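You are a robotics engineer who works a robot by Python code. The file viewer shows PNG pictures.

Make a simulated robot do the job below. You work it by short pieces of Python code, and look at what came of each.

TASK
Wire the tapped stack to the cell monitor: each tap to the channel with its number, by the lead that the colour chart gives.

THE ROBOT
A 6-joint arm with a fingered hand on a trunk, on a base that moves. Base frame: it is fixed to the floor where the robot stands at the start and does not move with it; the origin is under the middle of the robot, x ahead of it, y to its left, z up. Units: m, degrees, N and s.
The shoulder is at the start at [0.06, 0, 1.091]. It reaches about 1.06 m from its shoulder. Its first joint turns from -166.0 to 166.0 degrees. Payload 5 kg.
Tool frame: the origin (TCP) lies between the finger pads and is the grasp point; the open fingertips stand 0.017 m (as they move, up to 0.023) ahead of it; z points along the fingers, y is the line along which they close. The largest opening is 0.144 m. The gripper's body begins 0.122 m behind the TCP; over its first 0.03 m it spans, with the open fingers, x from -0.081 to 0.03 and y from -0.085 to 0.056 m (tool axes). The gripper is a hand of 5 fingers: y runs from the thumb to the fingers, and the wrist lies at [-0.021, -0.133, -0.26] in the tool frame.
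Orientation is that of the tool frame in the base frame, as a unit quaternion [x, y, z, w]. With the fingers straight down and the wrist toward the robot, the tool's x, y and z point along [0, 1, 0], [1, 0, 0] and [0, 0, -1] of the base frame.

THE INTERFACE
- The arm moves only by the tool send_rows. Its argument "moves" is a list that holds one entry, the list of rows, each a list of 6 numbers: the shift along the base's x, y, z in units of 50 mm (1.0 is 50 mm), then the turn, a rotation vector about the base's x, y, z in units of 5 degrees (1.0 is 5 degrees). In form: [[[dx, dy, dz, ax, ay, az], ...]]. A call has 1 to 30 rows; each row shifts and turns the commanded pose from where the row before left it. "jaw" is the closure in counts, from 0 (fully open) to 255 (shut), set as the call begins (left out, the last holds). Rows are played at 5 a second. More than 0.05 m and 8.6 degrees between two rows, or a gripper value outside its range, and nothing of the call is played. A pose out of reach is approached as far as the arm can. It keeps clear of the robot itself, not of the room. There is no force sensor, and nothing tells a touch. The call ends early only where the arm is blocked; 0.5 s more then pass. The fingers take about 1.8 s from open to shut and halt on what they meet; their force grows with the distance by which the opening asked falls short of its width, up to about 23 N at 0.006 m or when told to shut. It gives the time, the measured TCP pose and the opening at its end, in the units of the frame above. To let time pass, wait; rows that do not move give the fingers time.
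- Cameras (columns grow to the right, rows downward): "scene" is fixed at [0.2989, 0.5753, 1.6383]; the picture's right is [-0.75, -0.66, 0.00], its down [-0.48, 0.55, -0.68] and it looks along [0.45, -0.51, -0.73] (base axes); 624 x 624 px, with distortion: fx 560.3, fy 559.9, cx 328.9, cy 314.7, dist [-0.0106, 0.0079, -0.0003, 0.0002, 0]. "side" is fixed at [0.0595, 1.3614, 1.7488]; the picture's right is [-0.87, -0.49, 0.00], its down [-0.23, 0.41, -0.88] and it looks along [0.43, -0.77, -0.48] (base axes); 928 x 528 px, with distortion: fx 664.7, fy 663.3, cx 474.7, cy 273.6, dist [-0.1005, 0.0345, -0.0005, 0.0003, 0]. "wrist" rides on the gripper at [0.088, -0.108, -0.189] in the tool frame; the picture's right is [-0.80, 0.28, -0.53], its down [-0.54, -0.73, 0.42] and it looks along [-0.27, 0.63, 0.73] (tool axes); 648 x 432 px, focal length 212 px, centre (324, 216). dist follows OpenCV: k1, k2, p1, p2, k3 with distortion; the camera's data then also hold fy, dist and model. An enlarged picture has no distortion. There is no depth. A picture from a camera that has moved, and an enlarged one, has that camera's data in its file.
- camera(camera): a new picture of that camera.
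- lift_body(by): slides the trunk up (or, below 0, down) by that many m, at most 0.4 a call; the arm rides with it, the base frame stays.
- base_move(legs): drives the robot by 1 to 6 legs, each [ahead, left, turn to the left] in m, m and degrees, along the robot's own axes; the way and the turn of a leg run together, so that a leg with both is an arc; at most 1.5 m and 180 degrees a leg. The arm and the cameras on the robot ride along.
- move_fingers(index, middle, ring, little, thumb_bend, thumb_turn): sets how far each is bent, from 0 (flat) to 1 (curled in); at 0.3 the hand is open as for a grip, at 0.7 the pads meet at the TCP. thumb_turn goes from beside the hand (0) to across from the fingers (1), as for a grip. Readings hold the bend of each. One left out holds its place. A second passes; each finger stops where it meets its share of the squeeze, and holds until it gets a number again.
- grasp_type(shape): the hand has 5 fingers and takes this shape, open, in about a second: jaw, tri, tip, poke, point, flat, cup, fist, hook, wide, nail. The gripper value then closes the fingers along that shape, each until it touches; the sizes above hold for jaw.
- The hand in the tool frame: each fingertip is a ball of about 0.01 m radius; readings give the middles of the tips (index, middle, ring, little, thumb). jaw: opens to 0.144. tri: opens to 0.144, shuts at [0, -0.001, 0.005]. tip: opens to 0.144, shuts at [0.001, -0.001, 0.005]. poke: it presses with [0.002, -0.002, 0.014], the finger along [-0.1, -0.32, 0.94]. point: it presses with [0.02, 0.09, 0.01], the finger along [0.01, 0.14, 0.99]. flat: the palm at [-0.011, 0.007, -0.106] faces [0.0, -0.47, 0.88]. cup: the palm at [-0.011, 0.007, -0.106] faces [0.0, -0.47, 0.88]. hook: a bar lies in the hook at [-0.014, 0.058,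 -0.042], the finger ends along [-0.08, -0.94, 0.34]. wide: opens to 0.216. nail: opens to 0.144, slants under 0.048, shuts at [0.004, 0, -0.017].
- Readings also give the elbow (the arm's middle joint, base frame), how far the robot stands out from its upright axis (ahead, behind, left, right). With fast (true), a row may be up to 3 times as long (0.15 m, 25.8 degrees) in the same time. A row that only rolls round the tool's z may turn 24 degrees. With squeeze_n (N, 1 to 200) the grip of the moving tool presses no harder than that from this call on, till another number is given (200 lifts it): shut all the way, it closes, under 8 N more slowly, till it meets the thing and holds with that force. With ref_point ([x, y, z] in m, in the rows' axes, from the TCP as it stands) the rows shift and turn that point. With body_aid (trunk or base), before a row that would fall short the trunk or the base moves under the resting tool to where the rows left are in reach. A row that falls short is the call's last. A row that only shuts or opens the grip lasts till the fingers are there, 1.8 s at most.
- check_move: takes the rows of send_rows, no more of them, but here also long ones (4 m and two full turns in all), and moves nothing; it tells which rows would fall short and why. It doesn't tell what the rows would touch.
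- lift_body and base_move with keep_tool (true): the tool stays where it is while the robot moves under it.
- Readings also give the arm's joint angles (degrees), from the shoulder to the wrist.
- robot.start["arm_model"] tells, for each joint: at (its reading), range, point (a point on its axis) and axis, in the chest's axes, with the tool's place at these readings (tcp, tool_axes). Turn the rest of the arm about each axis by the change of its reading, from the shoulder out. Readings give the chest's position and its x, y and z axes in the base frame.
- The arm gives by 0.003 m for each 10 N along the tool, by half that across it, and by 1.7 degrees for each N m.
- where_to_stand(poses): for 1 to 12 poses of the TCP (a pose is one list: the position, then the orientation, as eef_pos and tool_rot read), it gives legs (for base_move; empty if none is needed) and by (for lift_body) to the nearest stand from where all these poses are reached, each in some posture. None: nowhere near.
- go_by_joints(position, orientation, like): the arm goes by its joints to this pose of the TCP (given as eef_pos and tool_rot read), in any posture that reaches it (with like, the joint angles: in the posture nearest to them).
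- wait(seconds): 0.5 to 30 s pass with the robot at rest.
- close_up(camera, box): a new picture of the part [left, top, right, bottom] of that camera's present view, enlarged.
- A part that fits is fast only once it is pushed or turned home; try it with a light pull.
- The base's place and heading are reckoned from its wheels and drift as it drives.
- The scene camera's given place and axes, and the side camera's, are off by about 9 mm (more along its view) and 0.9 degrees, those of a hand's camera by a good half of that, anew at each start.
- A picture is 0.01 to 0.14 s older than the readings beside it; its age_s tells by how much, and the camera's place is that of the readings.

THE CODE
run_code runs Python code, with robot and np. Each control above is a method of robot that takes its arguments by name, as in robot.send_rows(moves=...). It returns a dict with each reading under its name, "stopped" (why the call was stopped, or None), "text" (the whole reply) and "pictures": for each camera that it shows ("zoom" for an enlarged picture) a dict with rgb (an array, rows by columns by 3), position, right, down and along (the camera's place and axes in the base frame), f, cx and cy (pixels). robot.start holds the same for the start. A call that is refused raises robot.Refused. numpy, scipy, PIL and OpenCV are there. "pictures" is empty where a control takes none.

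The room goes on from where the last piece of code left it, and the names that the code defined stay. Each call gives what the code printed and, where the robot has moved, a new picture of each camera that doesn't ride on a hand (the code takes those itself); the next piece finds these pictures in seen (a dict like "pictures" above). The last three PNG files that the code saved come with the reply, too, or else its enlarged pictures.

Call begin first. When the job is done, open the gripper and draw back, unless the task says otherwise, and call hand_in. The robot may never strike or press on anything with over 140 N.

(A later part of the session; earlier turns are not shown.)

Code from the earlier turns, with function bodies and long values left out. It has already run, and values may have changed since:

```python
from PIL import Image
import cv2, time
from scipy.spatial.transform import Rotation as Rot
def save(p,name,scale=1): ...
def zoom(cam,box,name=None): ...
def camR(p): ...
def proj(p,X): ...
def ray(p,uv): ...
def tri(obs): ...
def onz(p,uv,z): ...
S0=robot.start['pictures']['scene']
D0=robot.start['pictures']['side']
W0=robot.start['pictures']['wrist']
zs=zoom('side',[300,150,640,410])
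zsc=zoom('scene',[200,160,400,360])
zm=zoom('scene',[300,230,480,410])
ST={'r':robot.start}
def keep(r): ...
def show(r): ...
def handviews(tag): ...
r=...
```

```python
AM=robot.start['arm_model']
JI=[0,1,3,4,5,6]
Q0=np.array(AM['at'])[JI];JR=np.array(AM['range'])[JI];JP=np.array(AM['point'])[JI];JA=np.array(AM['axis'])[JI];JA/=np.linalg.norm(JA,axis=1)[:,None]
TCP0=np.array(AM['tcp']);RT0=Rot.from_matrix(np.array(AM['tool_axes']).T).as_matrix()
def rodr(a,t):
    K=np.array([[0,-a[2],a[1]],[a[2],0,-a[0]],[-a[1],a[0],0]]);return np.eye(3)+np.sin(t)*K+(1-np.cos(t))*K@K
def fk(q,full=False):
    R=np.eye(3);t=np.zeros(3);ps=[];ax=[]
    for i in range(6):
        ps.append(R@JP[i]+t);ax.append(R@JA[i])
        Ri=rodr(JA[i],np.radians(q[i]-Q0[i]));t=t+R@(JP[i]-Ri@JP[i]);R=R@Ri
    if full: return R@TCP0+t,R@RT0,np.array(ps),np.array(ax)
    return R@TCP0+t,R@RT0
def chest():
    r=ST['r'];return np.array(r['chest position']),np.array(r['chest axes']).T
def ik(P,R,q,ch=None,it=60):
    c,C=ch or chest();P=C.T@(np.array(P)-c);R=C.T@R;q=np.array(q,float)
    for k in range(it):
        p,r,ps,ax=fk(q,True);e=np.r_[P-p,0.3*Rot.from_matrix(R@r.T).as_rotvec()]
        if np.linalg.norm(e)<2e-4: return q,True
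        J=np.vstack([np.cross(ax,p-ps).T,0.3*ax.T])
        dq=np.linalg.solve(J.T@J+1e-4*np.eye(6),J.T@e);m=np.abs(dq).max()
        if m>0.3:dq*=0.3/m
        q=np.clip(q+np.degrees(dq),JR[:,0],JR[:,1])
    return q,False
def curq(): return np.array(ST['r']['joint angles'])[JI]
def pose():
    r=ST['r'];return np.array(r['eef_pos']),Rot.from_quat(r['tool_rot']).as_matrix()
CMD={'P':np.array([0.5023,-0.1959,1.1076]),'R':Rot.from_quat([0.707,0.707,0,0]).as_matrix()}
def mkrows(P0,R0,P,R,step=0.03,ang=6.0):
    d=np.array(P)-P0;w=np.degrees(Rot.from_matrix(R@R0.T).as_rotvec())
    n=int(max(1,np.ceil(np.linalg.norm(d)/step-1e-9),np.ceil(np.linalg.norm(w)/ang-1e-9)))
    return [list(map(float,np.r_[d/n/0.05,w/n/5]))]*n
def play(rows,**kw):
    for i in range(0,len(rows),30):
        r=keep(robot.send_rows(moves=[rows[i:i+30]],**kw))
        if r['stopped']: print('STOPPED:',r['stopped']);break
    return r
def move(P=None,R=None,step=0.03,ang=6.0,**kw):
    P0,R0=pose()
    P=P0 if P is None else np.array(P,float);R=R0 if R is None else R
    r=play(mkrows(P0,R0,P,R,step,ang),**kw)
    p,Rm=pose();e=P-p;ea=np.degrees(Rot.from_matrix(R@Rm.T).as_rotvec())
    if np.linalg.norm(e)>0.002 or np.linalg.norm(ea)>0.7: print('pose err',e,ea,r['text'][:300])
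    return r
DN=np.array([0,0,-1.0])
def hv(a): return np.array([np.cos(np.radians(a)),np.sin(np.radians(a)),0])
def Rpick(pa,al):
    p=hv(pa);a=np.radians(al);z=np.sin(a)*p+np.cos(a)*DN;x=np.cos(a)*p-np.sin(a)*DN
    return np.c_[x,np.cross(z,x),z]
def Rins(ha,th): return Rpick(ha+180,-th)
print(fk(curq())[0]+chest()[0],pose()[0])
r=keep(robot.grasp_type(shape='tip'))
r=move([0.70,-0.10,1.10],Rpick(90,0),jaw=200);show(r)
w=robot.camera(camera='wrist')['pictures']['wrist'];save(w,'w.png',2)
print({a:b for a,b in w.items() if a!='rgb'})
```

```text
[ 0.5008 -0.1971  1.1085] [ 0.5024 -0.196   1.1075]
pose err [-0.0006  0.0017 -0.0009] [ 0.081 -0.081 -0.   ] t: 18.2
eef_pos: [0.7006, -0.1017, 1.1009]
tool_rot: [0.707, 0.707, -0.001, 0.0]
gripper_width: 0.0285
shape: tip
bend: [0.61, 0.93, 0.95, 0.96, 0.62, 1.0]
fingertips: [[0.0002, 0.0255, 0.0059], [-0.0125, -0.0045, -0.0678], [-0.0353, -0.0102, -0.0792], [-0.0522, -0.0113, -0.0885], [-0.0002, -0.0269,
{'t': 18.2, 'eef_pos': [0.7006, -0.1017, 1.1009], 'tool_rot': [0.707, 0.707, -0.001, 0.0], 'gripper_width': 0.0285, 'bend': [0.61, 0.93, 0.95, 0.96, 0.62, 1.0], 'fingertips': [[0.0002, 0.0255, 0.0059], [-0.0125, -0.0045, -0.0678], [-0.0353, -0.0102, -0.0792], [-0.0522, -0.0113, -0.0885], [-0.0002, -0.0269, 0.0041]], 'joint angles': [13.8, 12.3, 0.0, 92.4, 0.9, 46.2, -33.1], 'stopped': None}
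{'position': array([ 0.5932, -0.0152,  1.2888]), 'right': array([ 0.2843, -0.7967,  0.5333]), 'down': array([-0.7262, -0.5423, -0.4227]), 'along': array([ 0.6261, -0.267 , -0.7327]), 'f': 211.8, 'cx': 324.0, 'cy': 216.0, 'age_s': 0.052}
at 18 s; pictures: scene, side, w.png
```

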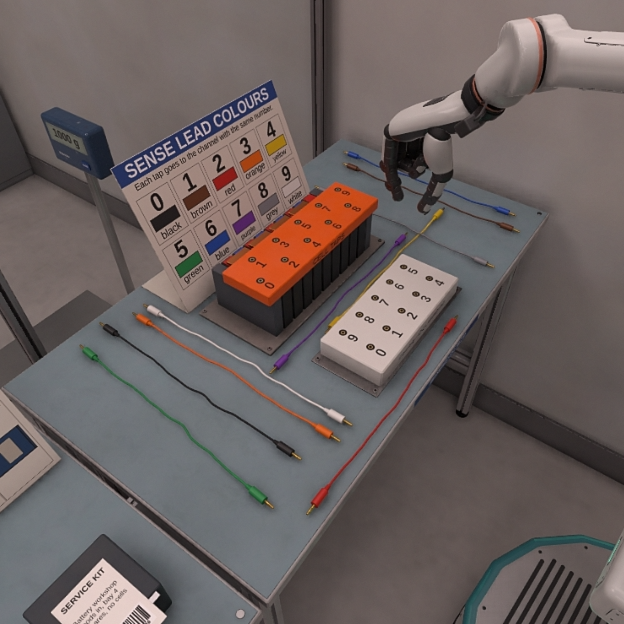

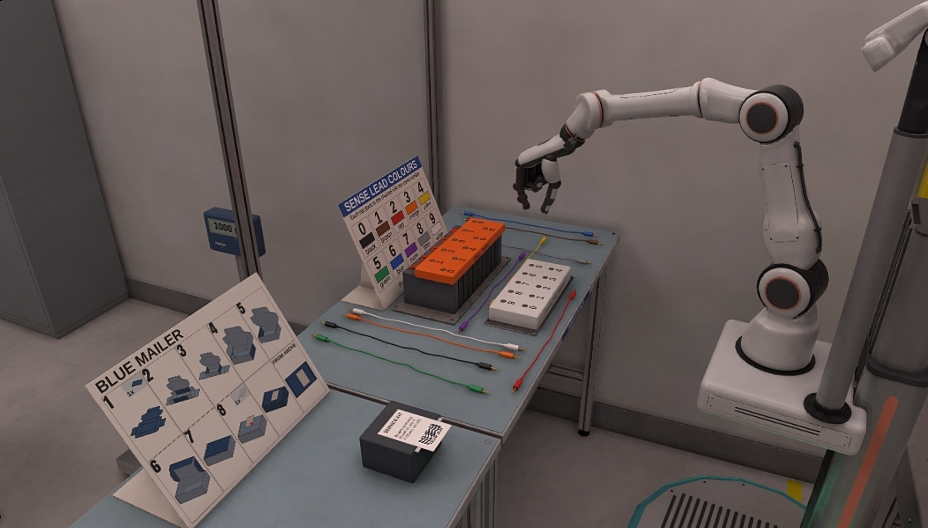

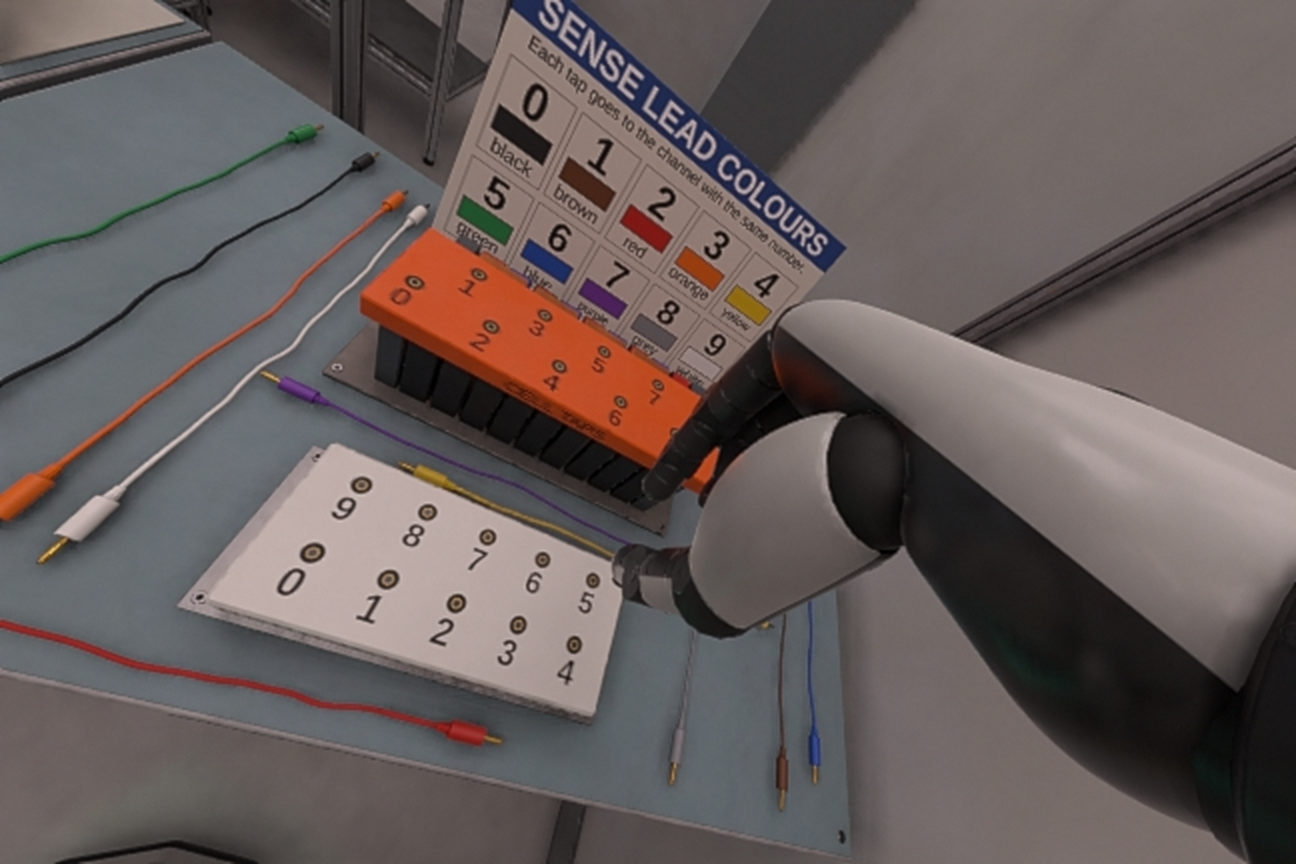

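```python
Tpx=[(188,376),(162,311),(264,311),(236,250),(335,250),(305,194),(400,194),(370,141),(460,142),(429,92)]
Mpx=[(243,405),(299,340),(351,279),(401,221),(447,167),(358,128),(310,180),(260,234),(205,293),(148,355)]
SK={}
for i in range(10):
    SK['T%d'%i]=onz(zsc,Tpx[i],0.964);SK['M%d'%i]=onz(zm,Mpx[i],0.879)
def rectify(p,c,half,res):
    n=int(round(half/res));g=np.arange(-n,n+1)*res
    XX,YY=np.meshgrid(-g,-g,indexing='ij')   # rows: -x ; cols: -y  (robot's view)
    uv=proj(p,np.c_[c[0]+XX.ravel(),c[1]+YY.ravel(),np.full(XX.size,c[2])]).astype(np.float32)
    return cv2.remap(p['rgb'],uv[:,0].reshape(XX.shape),uv[:,1].reshape(XX.shape),cv2.INTER_CUBIC),n
a,_=rectify(zm,SK['M0'],0.015,0.0001);b,_=rectify(zsc,SK['T0'],0.015,0.0001)
save(np.hstack([a,b]),'a.png',2)
for k in SK: print(k,SK[k])
rr=np.hypot(*np.meshgrid(np.arange(-150,151),np.arange(-150,151)))
for im in (a,b): print([int(im[...,0][(rr>=k)&(rr<k+5)].mean()) for k in range(0,110,5)])
```

```text
T0 [0.8589 0.1205 0.964 ]
M0 [0.6615 0.0533 0.879 ]
T1 [0.91   0.0923 0.964 ]
M1 [ 0.667  -0.0007  0.879 ]
T2 [0.8654 0.0531 0.964 ]
M2 [ 0.6727 -0.0543  0.879 ]
T3 [0.917  0.0246 0.964 ]
M3 [ 0.6782 -0.1085  0.879 ]
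T4 [ 0.8721 -0.0149  0.964 ]
M4 [ 0.6839 -0.1617  0.879 ]
T5 [ 0.9234 -0.0426  0.964 ]
M5 [ 0.7416 -0.1549  0.879 ]
T6 [ 0.8788 -0.0819  0.964 ]
M6 [ 0.7361 -0.1015  0.879 ]
T7 [ 0.93   -0.1106  0.964 ]
M7 [ 0.7307 -0.0488  0.879 ]
T8 [ 0.8856 -0.1483  0.964 ]
M8 [0.7253 0.0057 0.879 ]
T9 [ 0.9372 -0.1774  0.964 ]
M9 [0.7196 0.0595 0.879 ]
[39, 39, 35, 43, 75, 126, 166, 173, 124, 60, 43, 45, 42, 41, 83, 173, 216, 209, 207, 207, 207, 207]
[39, 37, 34, 37, 73, 133, 173, 173, 120, 61, 43, 47, 49, 58, 99, 167, 205, 210, 210, 211, 211, 211]
at 18 s; pictures: a.png
```

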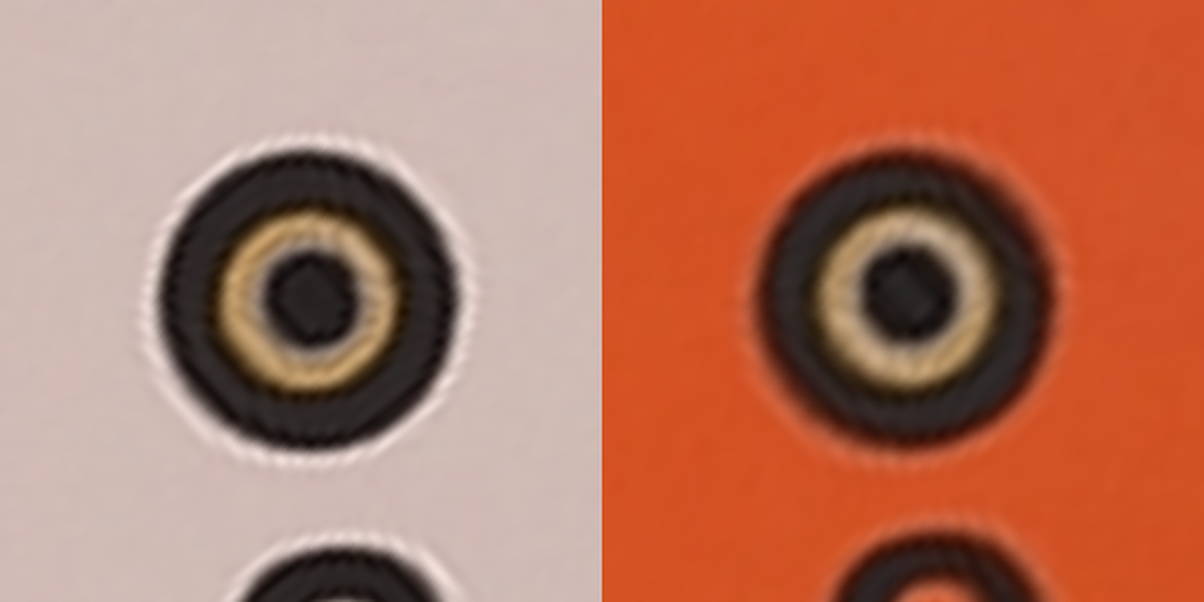

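```python
def sock_tmpl(res,blur=0.0004):
    n=int(round(0.0095/res));g=np.arange(-n*4-1.5,n*4+2.5)*res/4;r=np.hypot(*np.meshgrid(g,g))
    t=np.where(r<0.0024,38,np.where(r<0.0044,170,np.where(r<0.0075,42,208))).astype(np.float32)
    t=cv2.resize(t,(2*n+1,2*n+1),interpolation=cv2.INTER_AREA)
    return cv2.GaussianBlur(t,(0,0),blur/res),n
def find_sock(p,c,search=0.015,res=0.00025):
    u=proj(p,c)[0];h,w=p['rgb'].shape[:2]
    if not(8<u[0]<w-8 and 8<u[1]<h-8) or np.dot(c-p['position'],p['along'])<=0: return None,0
    im,n=rectify(p,c,search+0.0095,res);t,m=sock_tmpl(res)
    s=cv2.matchTemplate(im[...,0].astype(np.float32),t,cv2.TM_CCOEFF_NORMED)
    i,j=np.unravel_index(s.argmax(),s.shape)
    if not(0<i<s.shape[0]-1 and 0<j<s.shape[1]-1): return None,0
    di=(s[i-1,j]-s[i+1,j])/(2*(s[i-1,j]-2*s[i,j]+s[i+1,j]));dj=(s[i,j-1]-s[i,j+1])/(2*(s[i,j-1]-2*s[i,j]+s[i,j+1]))
    X=np.array([c[0]-(i+di+m-n)*res,c[1]-(j+dj+m-n)*res,c[2]])
    return X,float(s[i,j])
SIZE={'scene':(624,624),'side':(928,528),'wrist':(648,432)}
def boxfor(p,cam,X,margin=10,maxz=6):
    u=proj(p,X);W,H=SIZE[cam];lo=u.min(0)-margin;hi=u.max(0)+margin
    lo=np.maximum(lo,0);hi=np.minimum(hi,[W,H])
    if (hi<=lo).any(): return None
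    c=(lo+hi)/2;s=min(1,max((hi-lo)[0]/W,(hi-lo)[1]/H,1/maxz));hw=np.array([W,H])*s/2
    c=np.clip(c,hw,np.array([W,H])-hw);return [c[0]-hw[0],c[1]-hw[1],c[0]+hw[0],c[1]+hw[1]]
OBS=[]
def collect(cam,search=0.02):
    p=robot.camera(camera=cam)['pictures'][cam];out=[]
    for grp in 'TM':
      for part in ((0,1,2,3,4),(5,6,7,8,9)) if grp=='T' else ((0,1,2,8,9),(3,4,5,6,7)):
        ks=[grp+str(i) for i in part];b=boxfor(p,cam,[SK[k] for k in ks],20)
        if b is None: continue
        z=zoom(cam,b)
        for k in ks:
            X,s=find_sock(z,SK[k],search)
            if s>0.8:
                d=camR(z)@(X-z['position'])
                OBS.append(dict(cam=cam,k=k,xy=d[:2]/d[2],pos=np.array(z['position']),R=camR(z),s=s,pose=pose(),q=curq()));out.append((k,round(s,2)))
    return out
for c in ('scene','side','wrist'): print(c,collect(c))
def plan(P,R,P0=None,R0=None,q=None,n=None):
    if P0 is None: P0,R0=pose();q=curq()
    w=Rot.from_matrix(R@R0.T).as_rotvec();n=n or int(max(2,np.linalg.norm(np.array(P)-P0)/0.03,np.degrees(np.linalg.norm(w))/6));out=[]
    for t in np.linspace(0,1,n+1)[1:]:
        Pt=P0+t*(np.array(P)-P0);Rt=Rot.from_rotvec(w*t).as_matrix()@R0;q2,ok=ik(Pt,Rt,q);out.append((Pt,Rt,q2,ok,np.abs(q2-q).max()));q=q2
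    return out
VP=[([0.78,-0.2,1.08],Rpick(90,0)),([0.80,-0.22,1.05],Rpick(60,25)),([0.72,-0.15,1.02],Rpick(45,35)),([0.80,-0.10,1.06],Rins(-60,20)),([0.80,-0.05,1.05],Rins(-35,45)),([0.74,0.05,1.02],Rins(-60,45)),([0.85,0.10,1.08],Rins(-90,30))]
P0,R0=pose();q=curq()
for P,R in VP:
    o=plan(P,R,P0,R0,q);P0,R0,q=o[-1][:3];print(P,q.round(),all(x[3] for x in o),max(x[4] for x in o).round(1))
```

```text
scene [('T0', 0.98), ('T1', 0.98), ('T2', 0.99), ('T3', 0.99), ('T4', 0.99), ('T5', 0.98), ('T6', 0.98), ('T7', 0.98), ('T8', 0.98), ('T9', 0.99), ('M0', 0.97), ('M1', 0.97), ('M2', 0.98), ('M8', 0.98), ('M9', 0.98), ('M3', 0.98), ('M4', 0.98), ('M5', 0.98), ('M6', 0.98), ('M7', 0.98)]
side [('T0', 0.98), ('T1', 0.98), ('T2', 0.98), ('T3', 0.98), ('T4', 0.98), ('T5', 0.99), ('T6', 0.98), ('T7', 0.98), ('T8', 0.98), ('T9', 0.98), ('M0', 0.98), ('M1', 0.98), ('M2', 0.98), ('M8', 0.98), ('M9', 0.98), ('M3', 0.99), ('M4', 0.99), ('M5', 0.98), ('M6', 0.99), ('M7', 0.99)]
wrist [('T0', 0.97), ('T1', 0.97), ('T2', 0.96), ('T3', 0.96), ('T4', 0.96), ('T5', 0.96), ('T6', 0.96), ('T7', 0.96), ('M0', 0.95), ('M1', 0.95), ('M2', 0.94), ('M8', 0.94), ('M9', 0.95), ('M3', 0.95), ('M4', 0.95), ('M5', 0.95), ('M6', 0.95), ('M7', 0.94)]
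[0.78, -0.2, 1.08] [ 21.  31.  69.   3.  54. -43.] True 6.8
[0.8, -0.22, 1.05] [ 26.  32.  77.  21.  40. -17.] True 4.4
[0.72, -0.15, 1.02] [ 21.  14. 111.  55.  14. -21.] True 15.6
[0.8, -0.1, 1.06] [ 10.  27.  80.   8.  40. -69.] True 4.0
[0.8, -0.05, 1.05] [   7.   19.  100.   62.   19. -140.] True 22.0
[0.74, 0.05, 1.02] [ -15.   16.  108.  104.  -27. -133.] True 59.6
[0.85, 0.1, 1.08] [ -18.   45.   51.  158.  -69. -140.] True 16.2
at 18 s; pictures: 051_zoom.png, 052_zoom.png, 053_zoom.png
```

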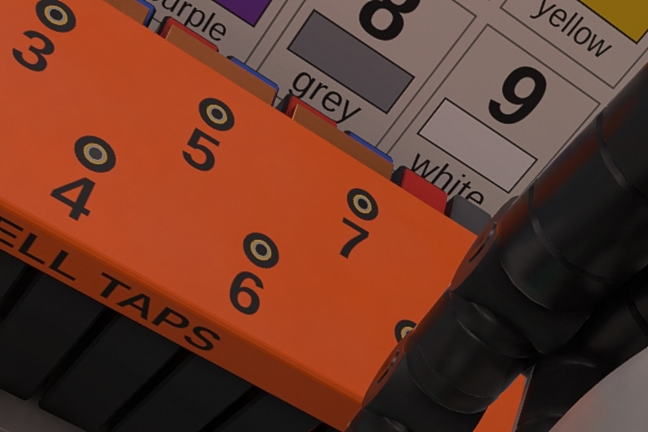

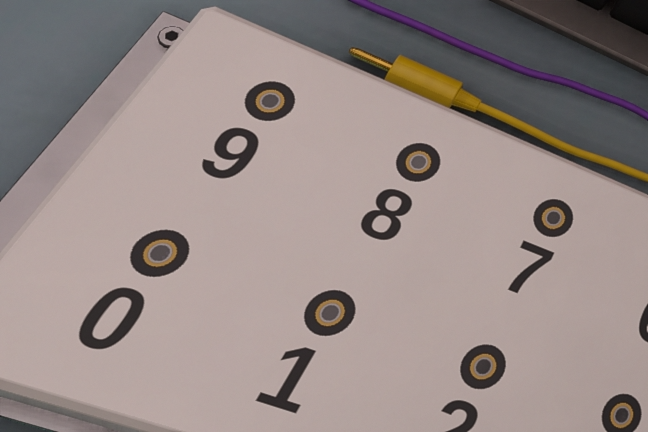

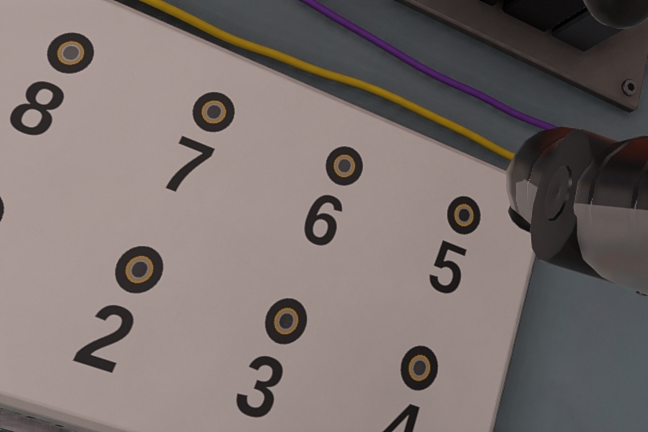

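```python
tests={'T9':([0.937,-0.18,0.99],Rins(-20,55)),'T9b':([0.937,-0.18,0.99],Rins(-50,55)),'T1':([0.91,0.09,0.99],Rins(-20,55)),'T1b':([0.91,0.09,0.99],Rins(15,55)),'M9':([0.72,0.06,0.9],Rins(0,55)),'M4':([0.68,-0.16,0.9],Rins(-20,55)),'M0':([0.66,0.05,0.9],Rins(-40,55)),
'p90':([0.7,0.3,0.845],Rpick(90,35)),'p120':([0.6,0.3,0.845],Rpick(120,35)),'p10':([1.03,0.38,0.845],Rpick(10,35)),'p10r':([1.03,-0.45,0.845],Rpick(0,35)),'p45':([0.8,0.25,0.845],Rpick(45,35)),'p-45':([0.8,-0.35,0.845],Rpick(-45,35)),'d180':([0.62,0.25,0.845],Rpick(180,0)),'d0':([0.62,0.25,0.845],Rpick(0,0))}
c0,C0=chest()
for dx in (0,0.1):
  for dz in (0,-0.15,-0.3):
    print('dx',dx,'dz',dz)
    s=''
    for k,(P,R) in tests.items():
        q,ok=ik(P,R,[0,30,90,0,50,-60],(c0+[dx,0,dz],C0),200);s+='%s %s%s; '%(k,q.round().astype(int).tolist(),'' if ok else ' FAIL')
    print(s)
```

```text
dx 0 dz 0
T9 [20, 50, 65, 65, 45, -172] FAIL; T9b [10, 44, 74, -63, -3, -4]; T1 [-3, 38, 84, 97, 20, -172] FAIL; T1b [8, 52, 61, 52, 69, -172] FAIL; M9 [8, 26, 117, 91, 53, -172] FAIL; M4 [28, 24, 121, 92, 53, -172] FAIL; M0 [-12, 18, 135, 25, -42, -63]; p90 [-15, 37, 106, 114, 23, -92]; p120 [-10, 36, 108, 73, 46, -92]; p10 [-31, 89, 9, -66, 78, 111] FAIL; p10r [22, 79, 27, -44, 35, 92] FAIL; p45 [-23, 43, 95, 90, -27, -6]; p-45 [11, 68, 48, -77, 84, 133]; d180 [-11, 39, 91, 31, 62, -127]; d0 [-35, 49, 73, -60, 99, 106]; 
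dx 0 dz -0.15
T9 [20, 44, 54, 45, 53, -153]; T9b [10, 37, 64, 4, 19, -81]; T1 [-3, 30, 76, 48, 25, -135]; T1b [8, 46, 49, 41, 77, -172] FAIL; M9 [9, 11, 114, 73, 52, -172] FAIL; M4 [29, 8, 119, 73, 52, -172] FAIL; M0 [-12, -2, 132, 39, -17, -93]; p90 [-15, 22, 104, 62, 21, -38]; p120 [-10, 21, 106, 52, 52, -68]; p10 [-31, 70, 26, -67, 77, 111] FAIL; p10r [22, 73, 19, -40, 51, 77] FAIL; p45 [-23, 29, 93, -70, 30, 122]; p-45 [11, 58, 45, -79, 95, 118]; d180 [-11, 28, 86, 19, 76, -118]; d0 [-35, 40, 67, -69, 118, 89]; 
dx 0 dz -0.3
T9 [20, 51, 21, 23, 72, -134] FAIL; T9b [10, 41, 37, -8, 46, -83]; T1 [-3, 30, 54, 18, 44, -112]; T1b [8, 58, 8, 25, 97, -153] FAIL; M9 [9, 3, 103, 52, 57, -171]; M4 [30, 0, 107, 53, 58, -171]; M0 [-12, -12, 119, -41, 16, -31]; p90 [-15, 13, 94, 25, 36, -6]; p120 [-10, 12, 95, 34, 64, -50]; p10 [-31, 71, 7, -69, 94, 93] FAIL; p10r [22, 73, 2, -40, 69, 63] FAIL; p45 [-23, 21, 82, -50, 44, 92]; p-45 [11, 65, 10, -90, 119, 86] FAIL; d180 [-11, 24, 71, 8, 95, -113]; d0 [-35, 39, 48, -94, 149, 56]; 
dx 0.1 dz 0
T9 [24, 34, 90, 76, 46, -172] FAIL; T9b [12, 30, 98, -17, -13, -46]; T1 [-4, 24, 106, 117, 23, -172] FAIL; T1b [9, 35, 89, 60, 66, -172] FAIL; M9 [10, 15, 135, 93, 56, -172] FAIL; M4 [36, 14, 136, 87, 59, -172] FAIL; M0 [-16, 7, 147, 31, -49, -61] FAIL; p90 [-18, 27, 124, 135, 27, -115]; p120 [-12, 26, 126, 86, 45, -105]; p10 [-35, 88, 11, -72, 84, 113] FAIL; p10r [24, 85, 17, -46, 45, 86] FAIL; p45 [-28, 33, 114, 79, -32, 14]; p-45 [13, 50, 81, -79, 72, 151]; d180 [-13, 27, 112, 40, 54, -132]; d0 [-41, 38, 94, -55, 91, 117]; 
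dx 0.1 dz -0.15
T9 [24, 26, 82, 55, 51, -168]; T9b [12, 20, 90, 26, 10, -99]; T1 [-4, 14, 99, 65, 21, -151]; T1b [9, 26, 81, 48, 73, -172] FAIL; M9 [11, -3, 132, 73, 53, -172] FAIL; M4 [37, -4, 133, 68, 59, -172] FAIL; M0 [-16, -19, 147, -134, 18, 65]; p90 [-18, 9, 122, 80, 17, -51]; p120 [-12, 7, 124, 59, 48, -73]; p10 [-35, 69, 26, -73, 87, 110] FAIL; p10r [24, 72, 19, -43, 55, 75] FAIL; p45 [-28, 16, 112, -81, 32, 138]; p-45 [13, 38, 79, -77, 82, 134]; d180 [-13, 13, 107, 24, 69, -118]; d0 [-41, 26, 88, -63, 112, 100]; 
dx 0.1 dz -0.3
T9 [24, 25, 62, 36, 63, -148]; T9b [12, 18, 72, 0, 32, -85]; T1 [-4, 11, 81, 25, 36, -116]; T1b [9, 26, 61, 35, 84, -167]; M9 [12, -13, 119, 52, 60, -172] FAIL; M4 [37, -14, 120, 50, 66, -172] FAIL; M0 [-16, -29, 132, -45, 22, -29]; p90 [-18, -2, 111, 26, 31, -2]; p120 [-12, -4, 113, 37, 60, -50]; p10 [-35, 71, 3, -77, 106, 88] FAIL; p10r [24, 58, 26, -41, 59, 69] FAIL; p45 [-28, 7, 101, -57, 44, 102]; p-45 [13, 32, 67, -79, 96, 114]; d180 [-13, 7, 93, 12, 88, -111]; d0 [-41, 22, 73, -82, 139, 74];
at 18 s; pictures: none, as the robot has not moved
```

```python
r=keep(robot.lift_body(by=-0.25,keep_tool=True));print(r['text'])
r=keep(robot.base_move(legs=[[0.12,-0.05,0]],keep_tool=True));print(r['text'])
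```

```text
t: 22.5
eef_pos: [0.7006, -0.1017, 1.1012]
tool_rot: [0.707, 0.707, -0.001, 0.0]
gripper_width: 0.0285
shape: tip
bend: [0.61, 0.93, 0.95, 0.96, 0.62, 1.0]
fingertips: [[0.0002, 0.0255, 0.0059], [-0.0125, -0.0045, -0.0678], [-0.0353, -0.0102, -0.0792], [-0.0522, -0.0113, -0.0885], [-0.0002, -0.0269, 0.0041]]
joint angles: [13.8, 20.7, 0.0, 45.2, -19.5, 93.2, -40.7]
elbow: [0.2156, -0.0367, 1.1592]
trunk travel left (down, up): [-0.25, 0.34]
robot x, y, heading: [0.0, 0.0009, 0.1]
stands out: [0.762, 0.319, 0.319, 0.319]
chest position: [0.0005, -0.0002, 0.8411]
chest axes: [[1.0, 0.0, -0.0012], [0.0, 1.0, 0.0], [0.0012, 0.0, 1.0]]
t: 25.8
eef_pos: [0.698, -0.0967, 1.0999]
tool_rot: [0.705, 0.709, 0.0, -0.001]
gripper_width: 0.0285
shape: tip
bend: [0.61, 0.93, 0.95, 0.96, 0.62, 1.0]
fingertips: [[0.0002, 0.0255, 0.0059], [-0.0125, -0.0045, -0.0678], [-0.0353, -0.0102, -0.0792], [-0.0522, -0.0113, -0.0885], [-0.0002, -0.0269, 0.0041]]
joint angles: [10.8, -4.0, 0.0, 76.0, -17.9, 85.1, -35.4]
elbow: [0.1941, -0.05, 1.1949]
trunk travel left (down, up): [-0.251, 0.339]
robot x, y, heading: [0.1191, -0.0458, 0.3]
stands out: [0.641, 0.319, 0.319, 0.319]
chest position: [0.1191, -0.0471, 0.8415]
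chest axes: [[1.0, 0.0051, -0.0006], [-0.0051, 1.0, -0.0003], [0.0006, 0.0003, 1.0]]
at 26 s; pictures: scene, side
```

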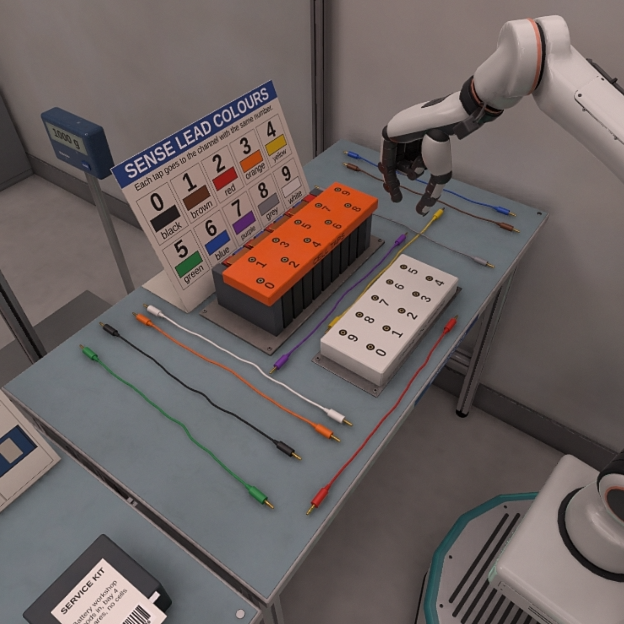

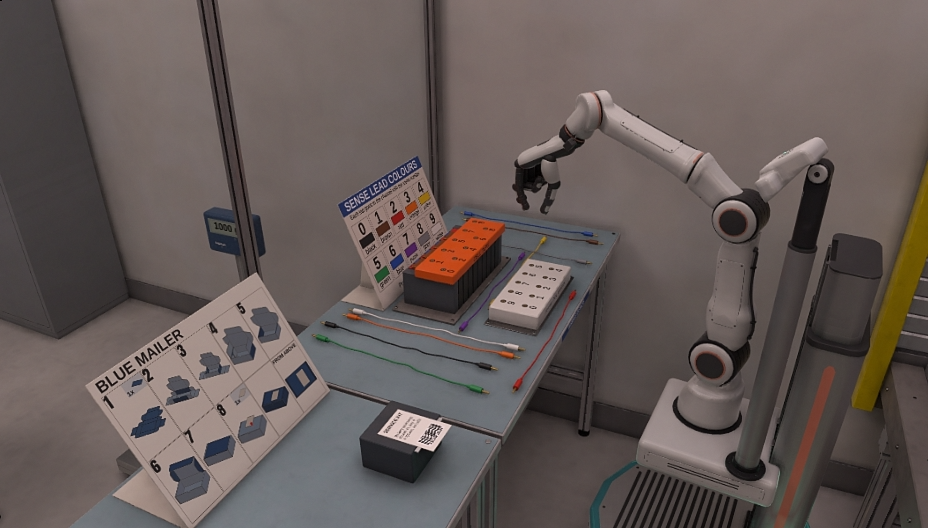

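```python
OBS=[o for o in OBS if o['cam']!='wrist']
print('chart',tri([(S0,(111,172)),(D0,(338,206))]),tri([(S0,(273,80)),(D0,(419,155))]),tri([(S0,(188,314)),(D0,(383,310))]))
WV=[]
VP=[([0.78,-0.2,1.08],Rpick(90,0)),([0.80,-0.22,1.05],Rpick(60,25)),([0.72,-0.15,1.02],Rpick(45,35)),([0.80,-0.10,1.06],Rins(-60,20)),([0.80,-0.05,1.05],Rins(-35,45)),([0.70,-0.02,0.98],Rins(-30,50)),([0.85,0.10,1.08],Rins(-80,30))]
P0,R0=pose();q=curq()
for P,R in VP:
    o=plan(P,R,P0,R0,q);P0,R0,q=o[-1][:3];print(P,q.round(),all(x[3] for x in o),max(x[4] for x in o).round(1))
for P,R in VP[:5]:
    r=move(P,R);robot.wait(seconds=0.5);print(r['eef_pos'],r['joint angles'],r['chest position'],len(collect('wrist')))
    WV.append(robot.camera(camera='wrist')['pictures']['wrist'])
save(np.vstack([np.hstack([WV[0]['rgb'],WV[1]['rgb']]),np.hstack([WV[3]['rgb'],WV[4]['rgb']])]),'w.png')
```

```text
chart (array([1.0959, 0.2111, 1.1228]), [0.003011408073643231, 0.003011408073643289]) (array([ 1.1259, -0.1943,  1.1308]), [0.0025210062041454424, 0.002521006204145548]) (array([0.9893, 0.2   , 0.8476]), [0.002374972734683304, 0.002374972734683132])
[0.78, -0.2, 1.08] [ 21.  14.  58. -13.  87. -46.] True 5.6
[0.8, -0.22, 1.05] [ 27.   8.  74.   2.  68. -11.] True 5.8
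[0.72, -0.15, 1.02] [ 21. -16. 107.   3.  48.  16.] True 12.6
[0.8, -0.1, 1.06] [  8.   7.  71. -11.  73. -66.] True 6.1
[0.8, -0.05, 1.05] [  3.  -7.  95.   7.  45. -94.] True 7.7
[0.7, -0.02, 0.98] [  -0.  -26.  123.   19.   31. -103.] True 7.7
[0.85, 0.1, 1.08] [-24.  28.  42. -61.  93. -26.] True 27.3
pose err [-0.0019 -0.0015 -0.0031] [ 0.162 -0.162  0.081] t: 27.8
eef_pos: [0.7819, -0.1985, 1.0831]
tool_rot: [0.708, 0.707, -0.002, 0.0]
gripper_width: 0.0285
shape: tip
bend: [0.61, 0.93, 0.95, 0.96, 0.62, 1.0]
fingertips: [[0.0002, 0.0255, 0.0059], [-0.0125, -0.0045, -0.0678], [-0.0353, -0.0102, -0.0792], [-0.0522, -0.0113, -0.0885], [-0.0002, -0.0269,
[0.7819, -0.1985, 1.0831] [20.5, 13.7, 0.0, 57.7, -13.3, 87.6, -45.5] [0.1193, -0.0474, 0.8415] 19
pose err [0.0007 0.0015 0.0024] [-0.237   0.1791  0.1542] t: 30.2
eef_pos: [0.7993, -0.2215, 1.0476]
tool_rot: [0.846, 0.487, 0.19, -0.109]
gripper_width: 0.0285
shape: tip
bend: [0.61, 0.93, 0.95, 0.96, 0.62, 1.0]
fingertips: [[0.0002, 0.0255, 0.0059], [-0.0125, -0.0045, -0.0678], [-0.0353, -0.0102, -0.0792], [-0.0522, -0.0113, -0.0885], [-0.0002, -0.0269
[0.7993, -0.2215, 1.0476] [27.0, 7.9, 0.0, 75.4, 2.7, 67.8, -11.5] [0.1192, -0.0475, 0.8415] 14
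[0.7205, -0.1499, 1.0196] [21.2, -16.1, 0.0, 107.7, 2.9, 47.4, 16.2] [0.1188, -0.0472, 0.8415] 18
[0.8011, -0.101, 1.059] [7.6, 7.0, 0.0, 70.9, -10.5, 72.7, -65.9] [0.1193, -0.0471, 0.8415] 16
[0.7984, -0.0505, 1.0503] [2.4, -7.2, 0.0, 95.4, 7.1, 44.4, -93.2] [0.1191, -0.047, 0.8415] 8
at 39 s; pictures: scene, side, w.png
```

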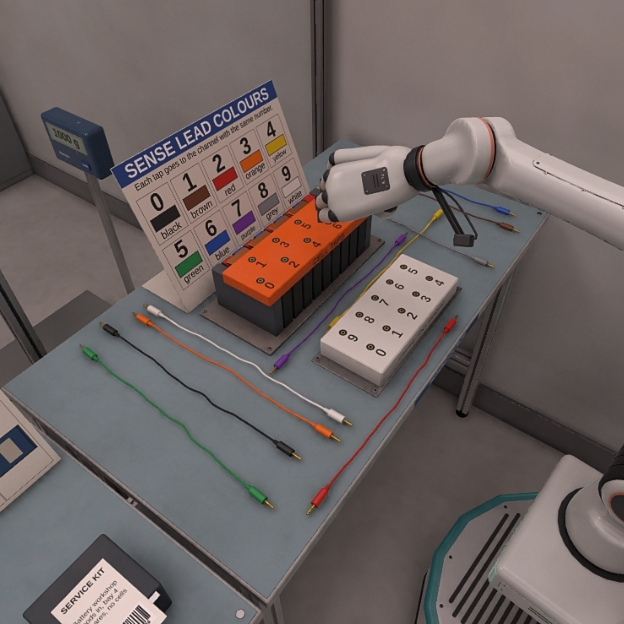

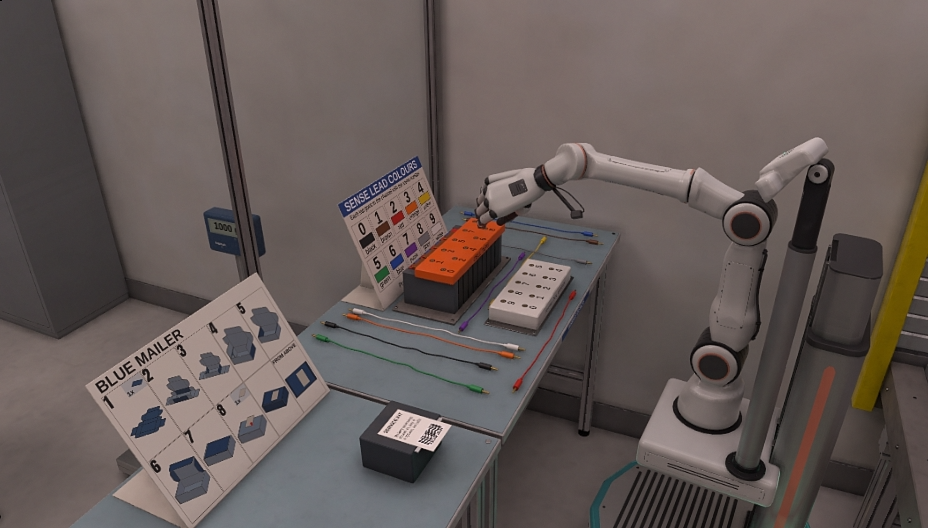

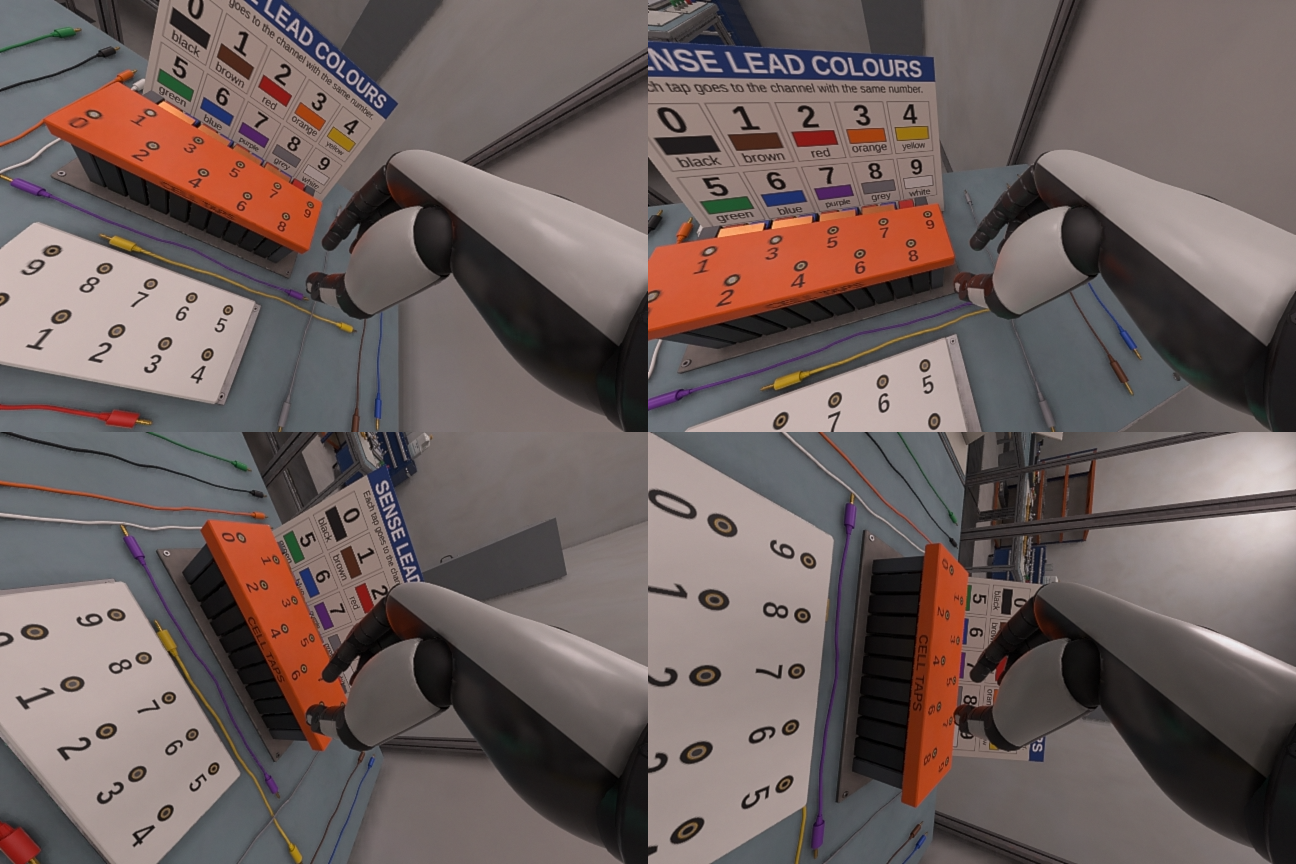

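```python
CMD['P'],CMD['R']=pose()
def move(P=None,R=None,step=0.03,ang=6.0,fix=False,quiet=False,**kw):
    P0,R0=CMD['P'],CMD['R']
    P=P0 if P is None else np.array(P,float);R=R0 if R is None else R
    r=play(mkrows(P0,R0,P,R,step,ang),**kw)
    CMD['P'],CMD['R']=P.copy(),R.copy()
    p,Rm=pose();e=P-p;ea=np.degrees(Rot.from_matrix(R@Rm.T).as_rotvec())
    if r['stopped'] or np.linalg.norm(e)>0.008:
        print('SHORT',e,ea,r['text'][:400]);CMD['P'],CMD['R']=p,Rm
    elif not quiet and (np.linalg.norm(e)>0.002 or np.linalg.norm(ea)>0.7): print('pose err',e,ea)
    return r
for P,R in [([0.70,-0.02,0.98],Rins(-30,50)),([0.66,-0.12,0.96],Rins(-45,35)),([0.75,0.0,1.06],Rpick(90,0))]:
    r=move(P,R);keep(robot.wait(seconds=0.5));print(np.array(r['eef_pos'])-P,ST['r']['eef_pos'],r['joint angles'],r['chest position'],len(collect('wrist')))
for P,R in [([0.87,-0.05,1.04],Rpick(45,0)),([0.85,-0.08,1.04],Rpick(30,0)),([0.85,-0.1,1.02],Rpick(45,0))]:
    for dz in (0,0.15,0.25):
        q,ok=ik(P,R,curq(),(chest()[0]+[0,0,dz],chest()[1]),200);print(P,dz,q.round(),ok,np.array(P)+R@[0.088,-0.108,-0.189])
```

```text
pose err [ 0.0019 -0.0001 -0.0007] [-0.0717 -0.248   0.1848]
[-0.0019  0.0001  0.0007] [0.6981, -0.0197, 0.9806] [-0.5, -26.0, 0.0, 123.1, 18.3, 31.5, -102.0] [0.1187, -0.0469, 0.8415] 0
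SHORT [-0.0324 -0.0846 -0.0157] [  7.2755  10.3026 -12.3368] t: 41.9
eef_pos: [0.6924, -0.0354, 0.9757]
tool_rot: [0.259, 0.878, -0.107, 0.389]
gripper_width: 0.0285
shape: tip
bend: [0.61, 0.93, 0.95, 0.96, 0.62, 1.0]
fingertips: [[0.0002, 0.0255, 0.0059], [-0.0125, -0.0045, -0.0678], [-0.0353, -0.0102, -0.0792], [-0.0522, -0.0113, -0.0885], [-0.0002, -0.0269, 0.0041]]
joint angles: [1.7, -26.2, 0.0, 122.9, 17.8, 33.6, -100.5]
elbow: [0.0547, -0.0435, 1.17
[0.0324 0.0846 0.0157] [0.6924, -0.0351, 0.9757] [1.7, -26.2, 0.0, 122.9, 17.8, 33.6, -100.5] [0.1186, -0.0469, 0.8415] 0
pose err [-0.0017  0.0003 -0.0033] [-0.3242 -0.3242 -0.1621]
[ 0.0017 -0.0003  0.0033] [0.7517, -0.0003, 1.0633] [-2.7, 1.7, 0.0, 75.4, -23.8, 78.4, -19.0] [0.1192, -0.0469, 0.8415] 15
[0.87, -0.05, 1.04] 0 [ -7.  30.  40. -61. 103.  16.] True [0.8559 0.0886 1.229 ]
[0.87, -0.05, 1.04] 0.15 [ -7.  23.  73. -53.  75.  41.] True [0.8559 0.0886 1.229 ]
[0.87, -0.05, 1.04] 0.25 [ -7.  25.  84. -53.  62.  54.] True [0.8559 0.0886 1.229 ]
[0.85, -0.08, 1.04] 0 [ -7.  32.  38. -71. 114.  22.] True [0.8722 0.0575 1.229 ]
[0.85, -0.08, 1.04] 0.15 [ -7.  24.  72. -60.  85.  50.] True [0.8722 0.0575 1.229 ]
[0.85, -0.08, 1.04] 0.25 [ -7.  26.  83. -59.  72.  63.] True [0.8722 0.0575 1.229 ]
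[0.85, -0.1, 1.02] 0 [ -2.  22.  55. -54.  92.  20.] True [0.8359 0.0386 1.209 ]
[0.85, -0.1, 1.02] 0.15 [ -2.  19.  81. -50.  67.  41.] True [0.8359 0.0386 1.209 ]
[0.85, -0.1, 1.02] 0.25 [ -2.  22.  91. -52.  54.  55.] True [0.8359 0.0386 1.209 ]
at 46 s; pictures: scene, side, 116_zoom.png, 117_zoom.png, 118_zoom.png
```

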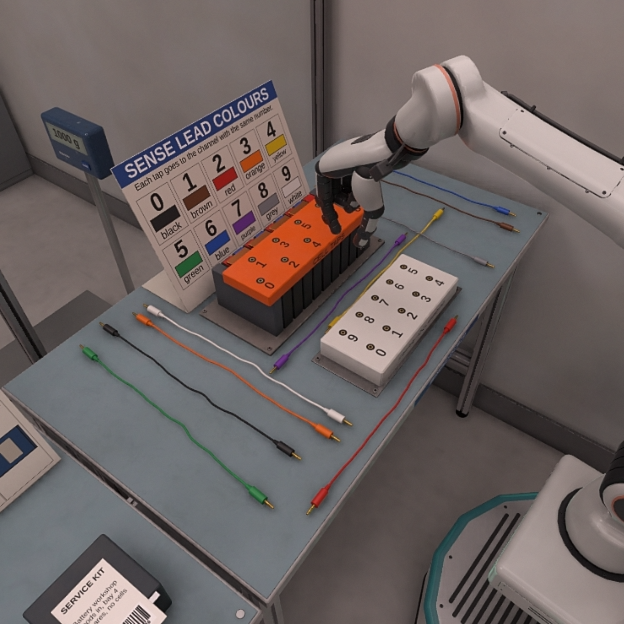

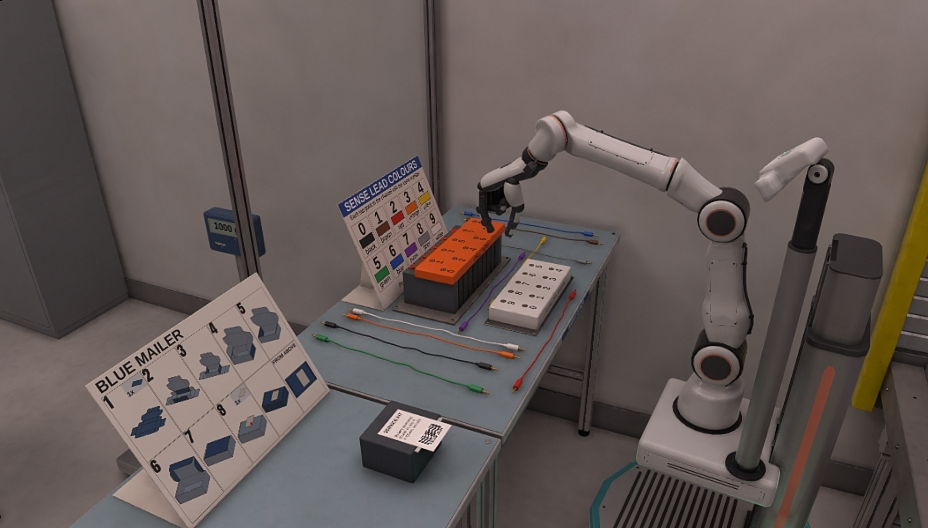

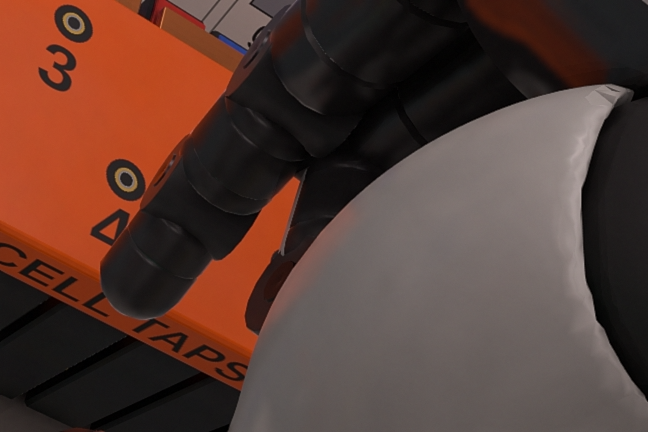

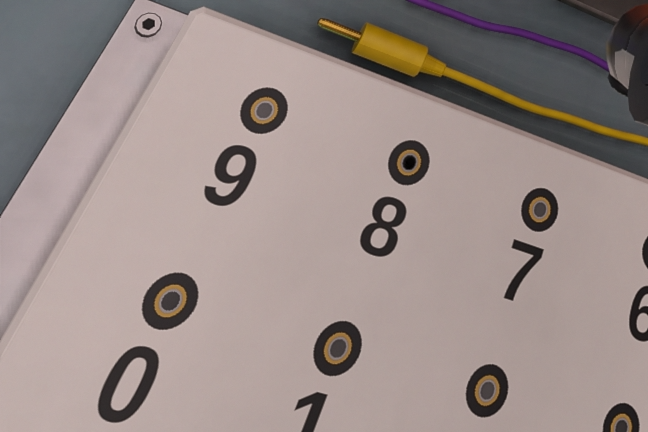

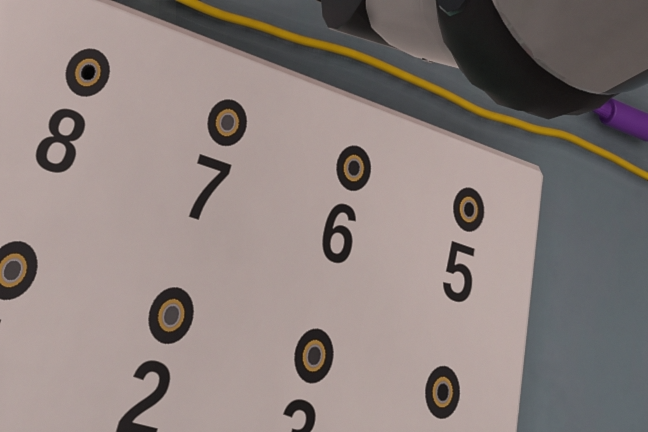

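```python
r=move([0.86,-0.10,1.05],Rpick(35,0));keep(robot.wait(seconds=0.5));show(r)
print(len(collect('wrist')))
w=robot.camera(camera='wrist')['pictures']['wrist'];save(w,'w.png',2)
b=boxfor(w,'wrist',[[1.0,0.2,0.86],[1.03,-0.12,0.86]],15);z=zoom('wrist',b);save(z,'z.png',2)
```

```text
pose err [-0.0023  0.0005 -0.0028] [-0.3279 -0.1034 -0.2754]
{'t': 48.6, 'eef_pos': [0.8623, -0.1005, 1.0528], 'tool_rot': [0.953, 0.303, 0.0, -0.003], 'gripper_width': 0.0285, 'bend': [0.61, 0.93, 0.95, 0.96, 0.62, 1.0], 'fingertips': [[0.0002, 0.0255, 0.0059], [-0.0125, -0.0045, -0.0678], [-0.0353, -0.0102, -0.0792], [-0.0522, -0.0113, -0.0885], [-0.0002, -0.0269, 0.0041]], 'joint angles': [-4.0, 33.9, 0.0, 32.2, -67.9, 112.9, 14.8], 'stopped': None}
7
at 49 s; pictures: scene, side, w.png, z.png
```

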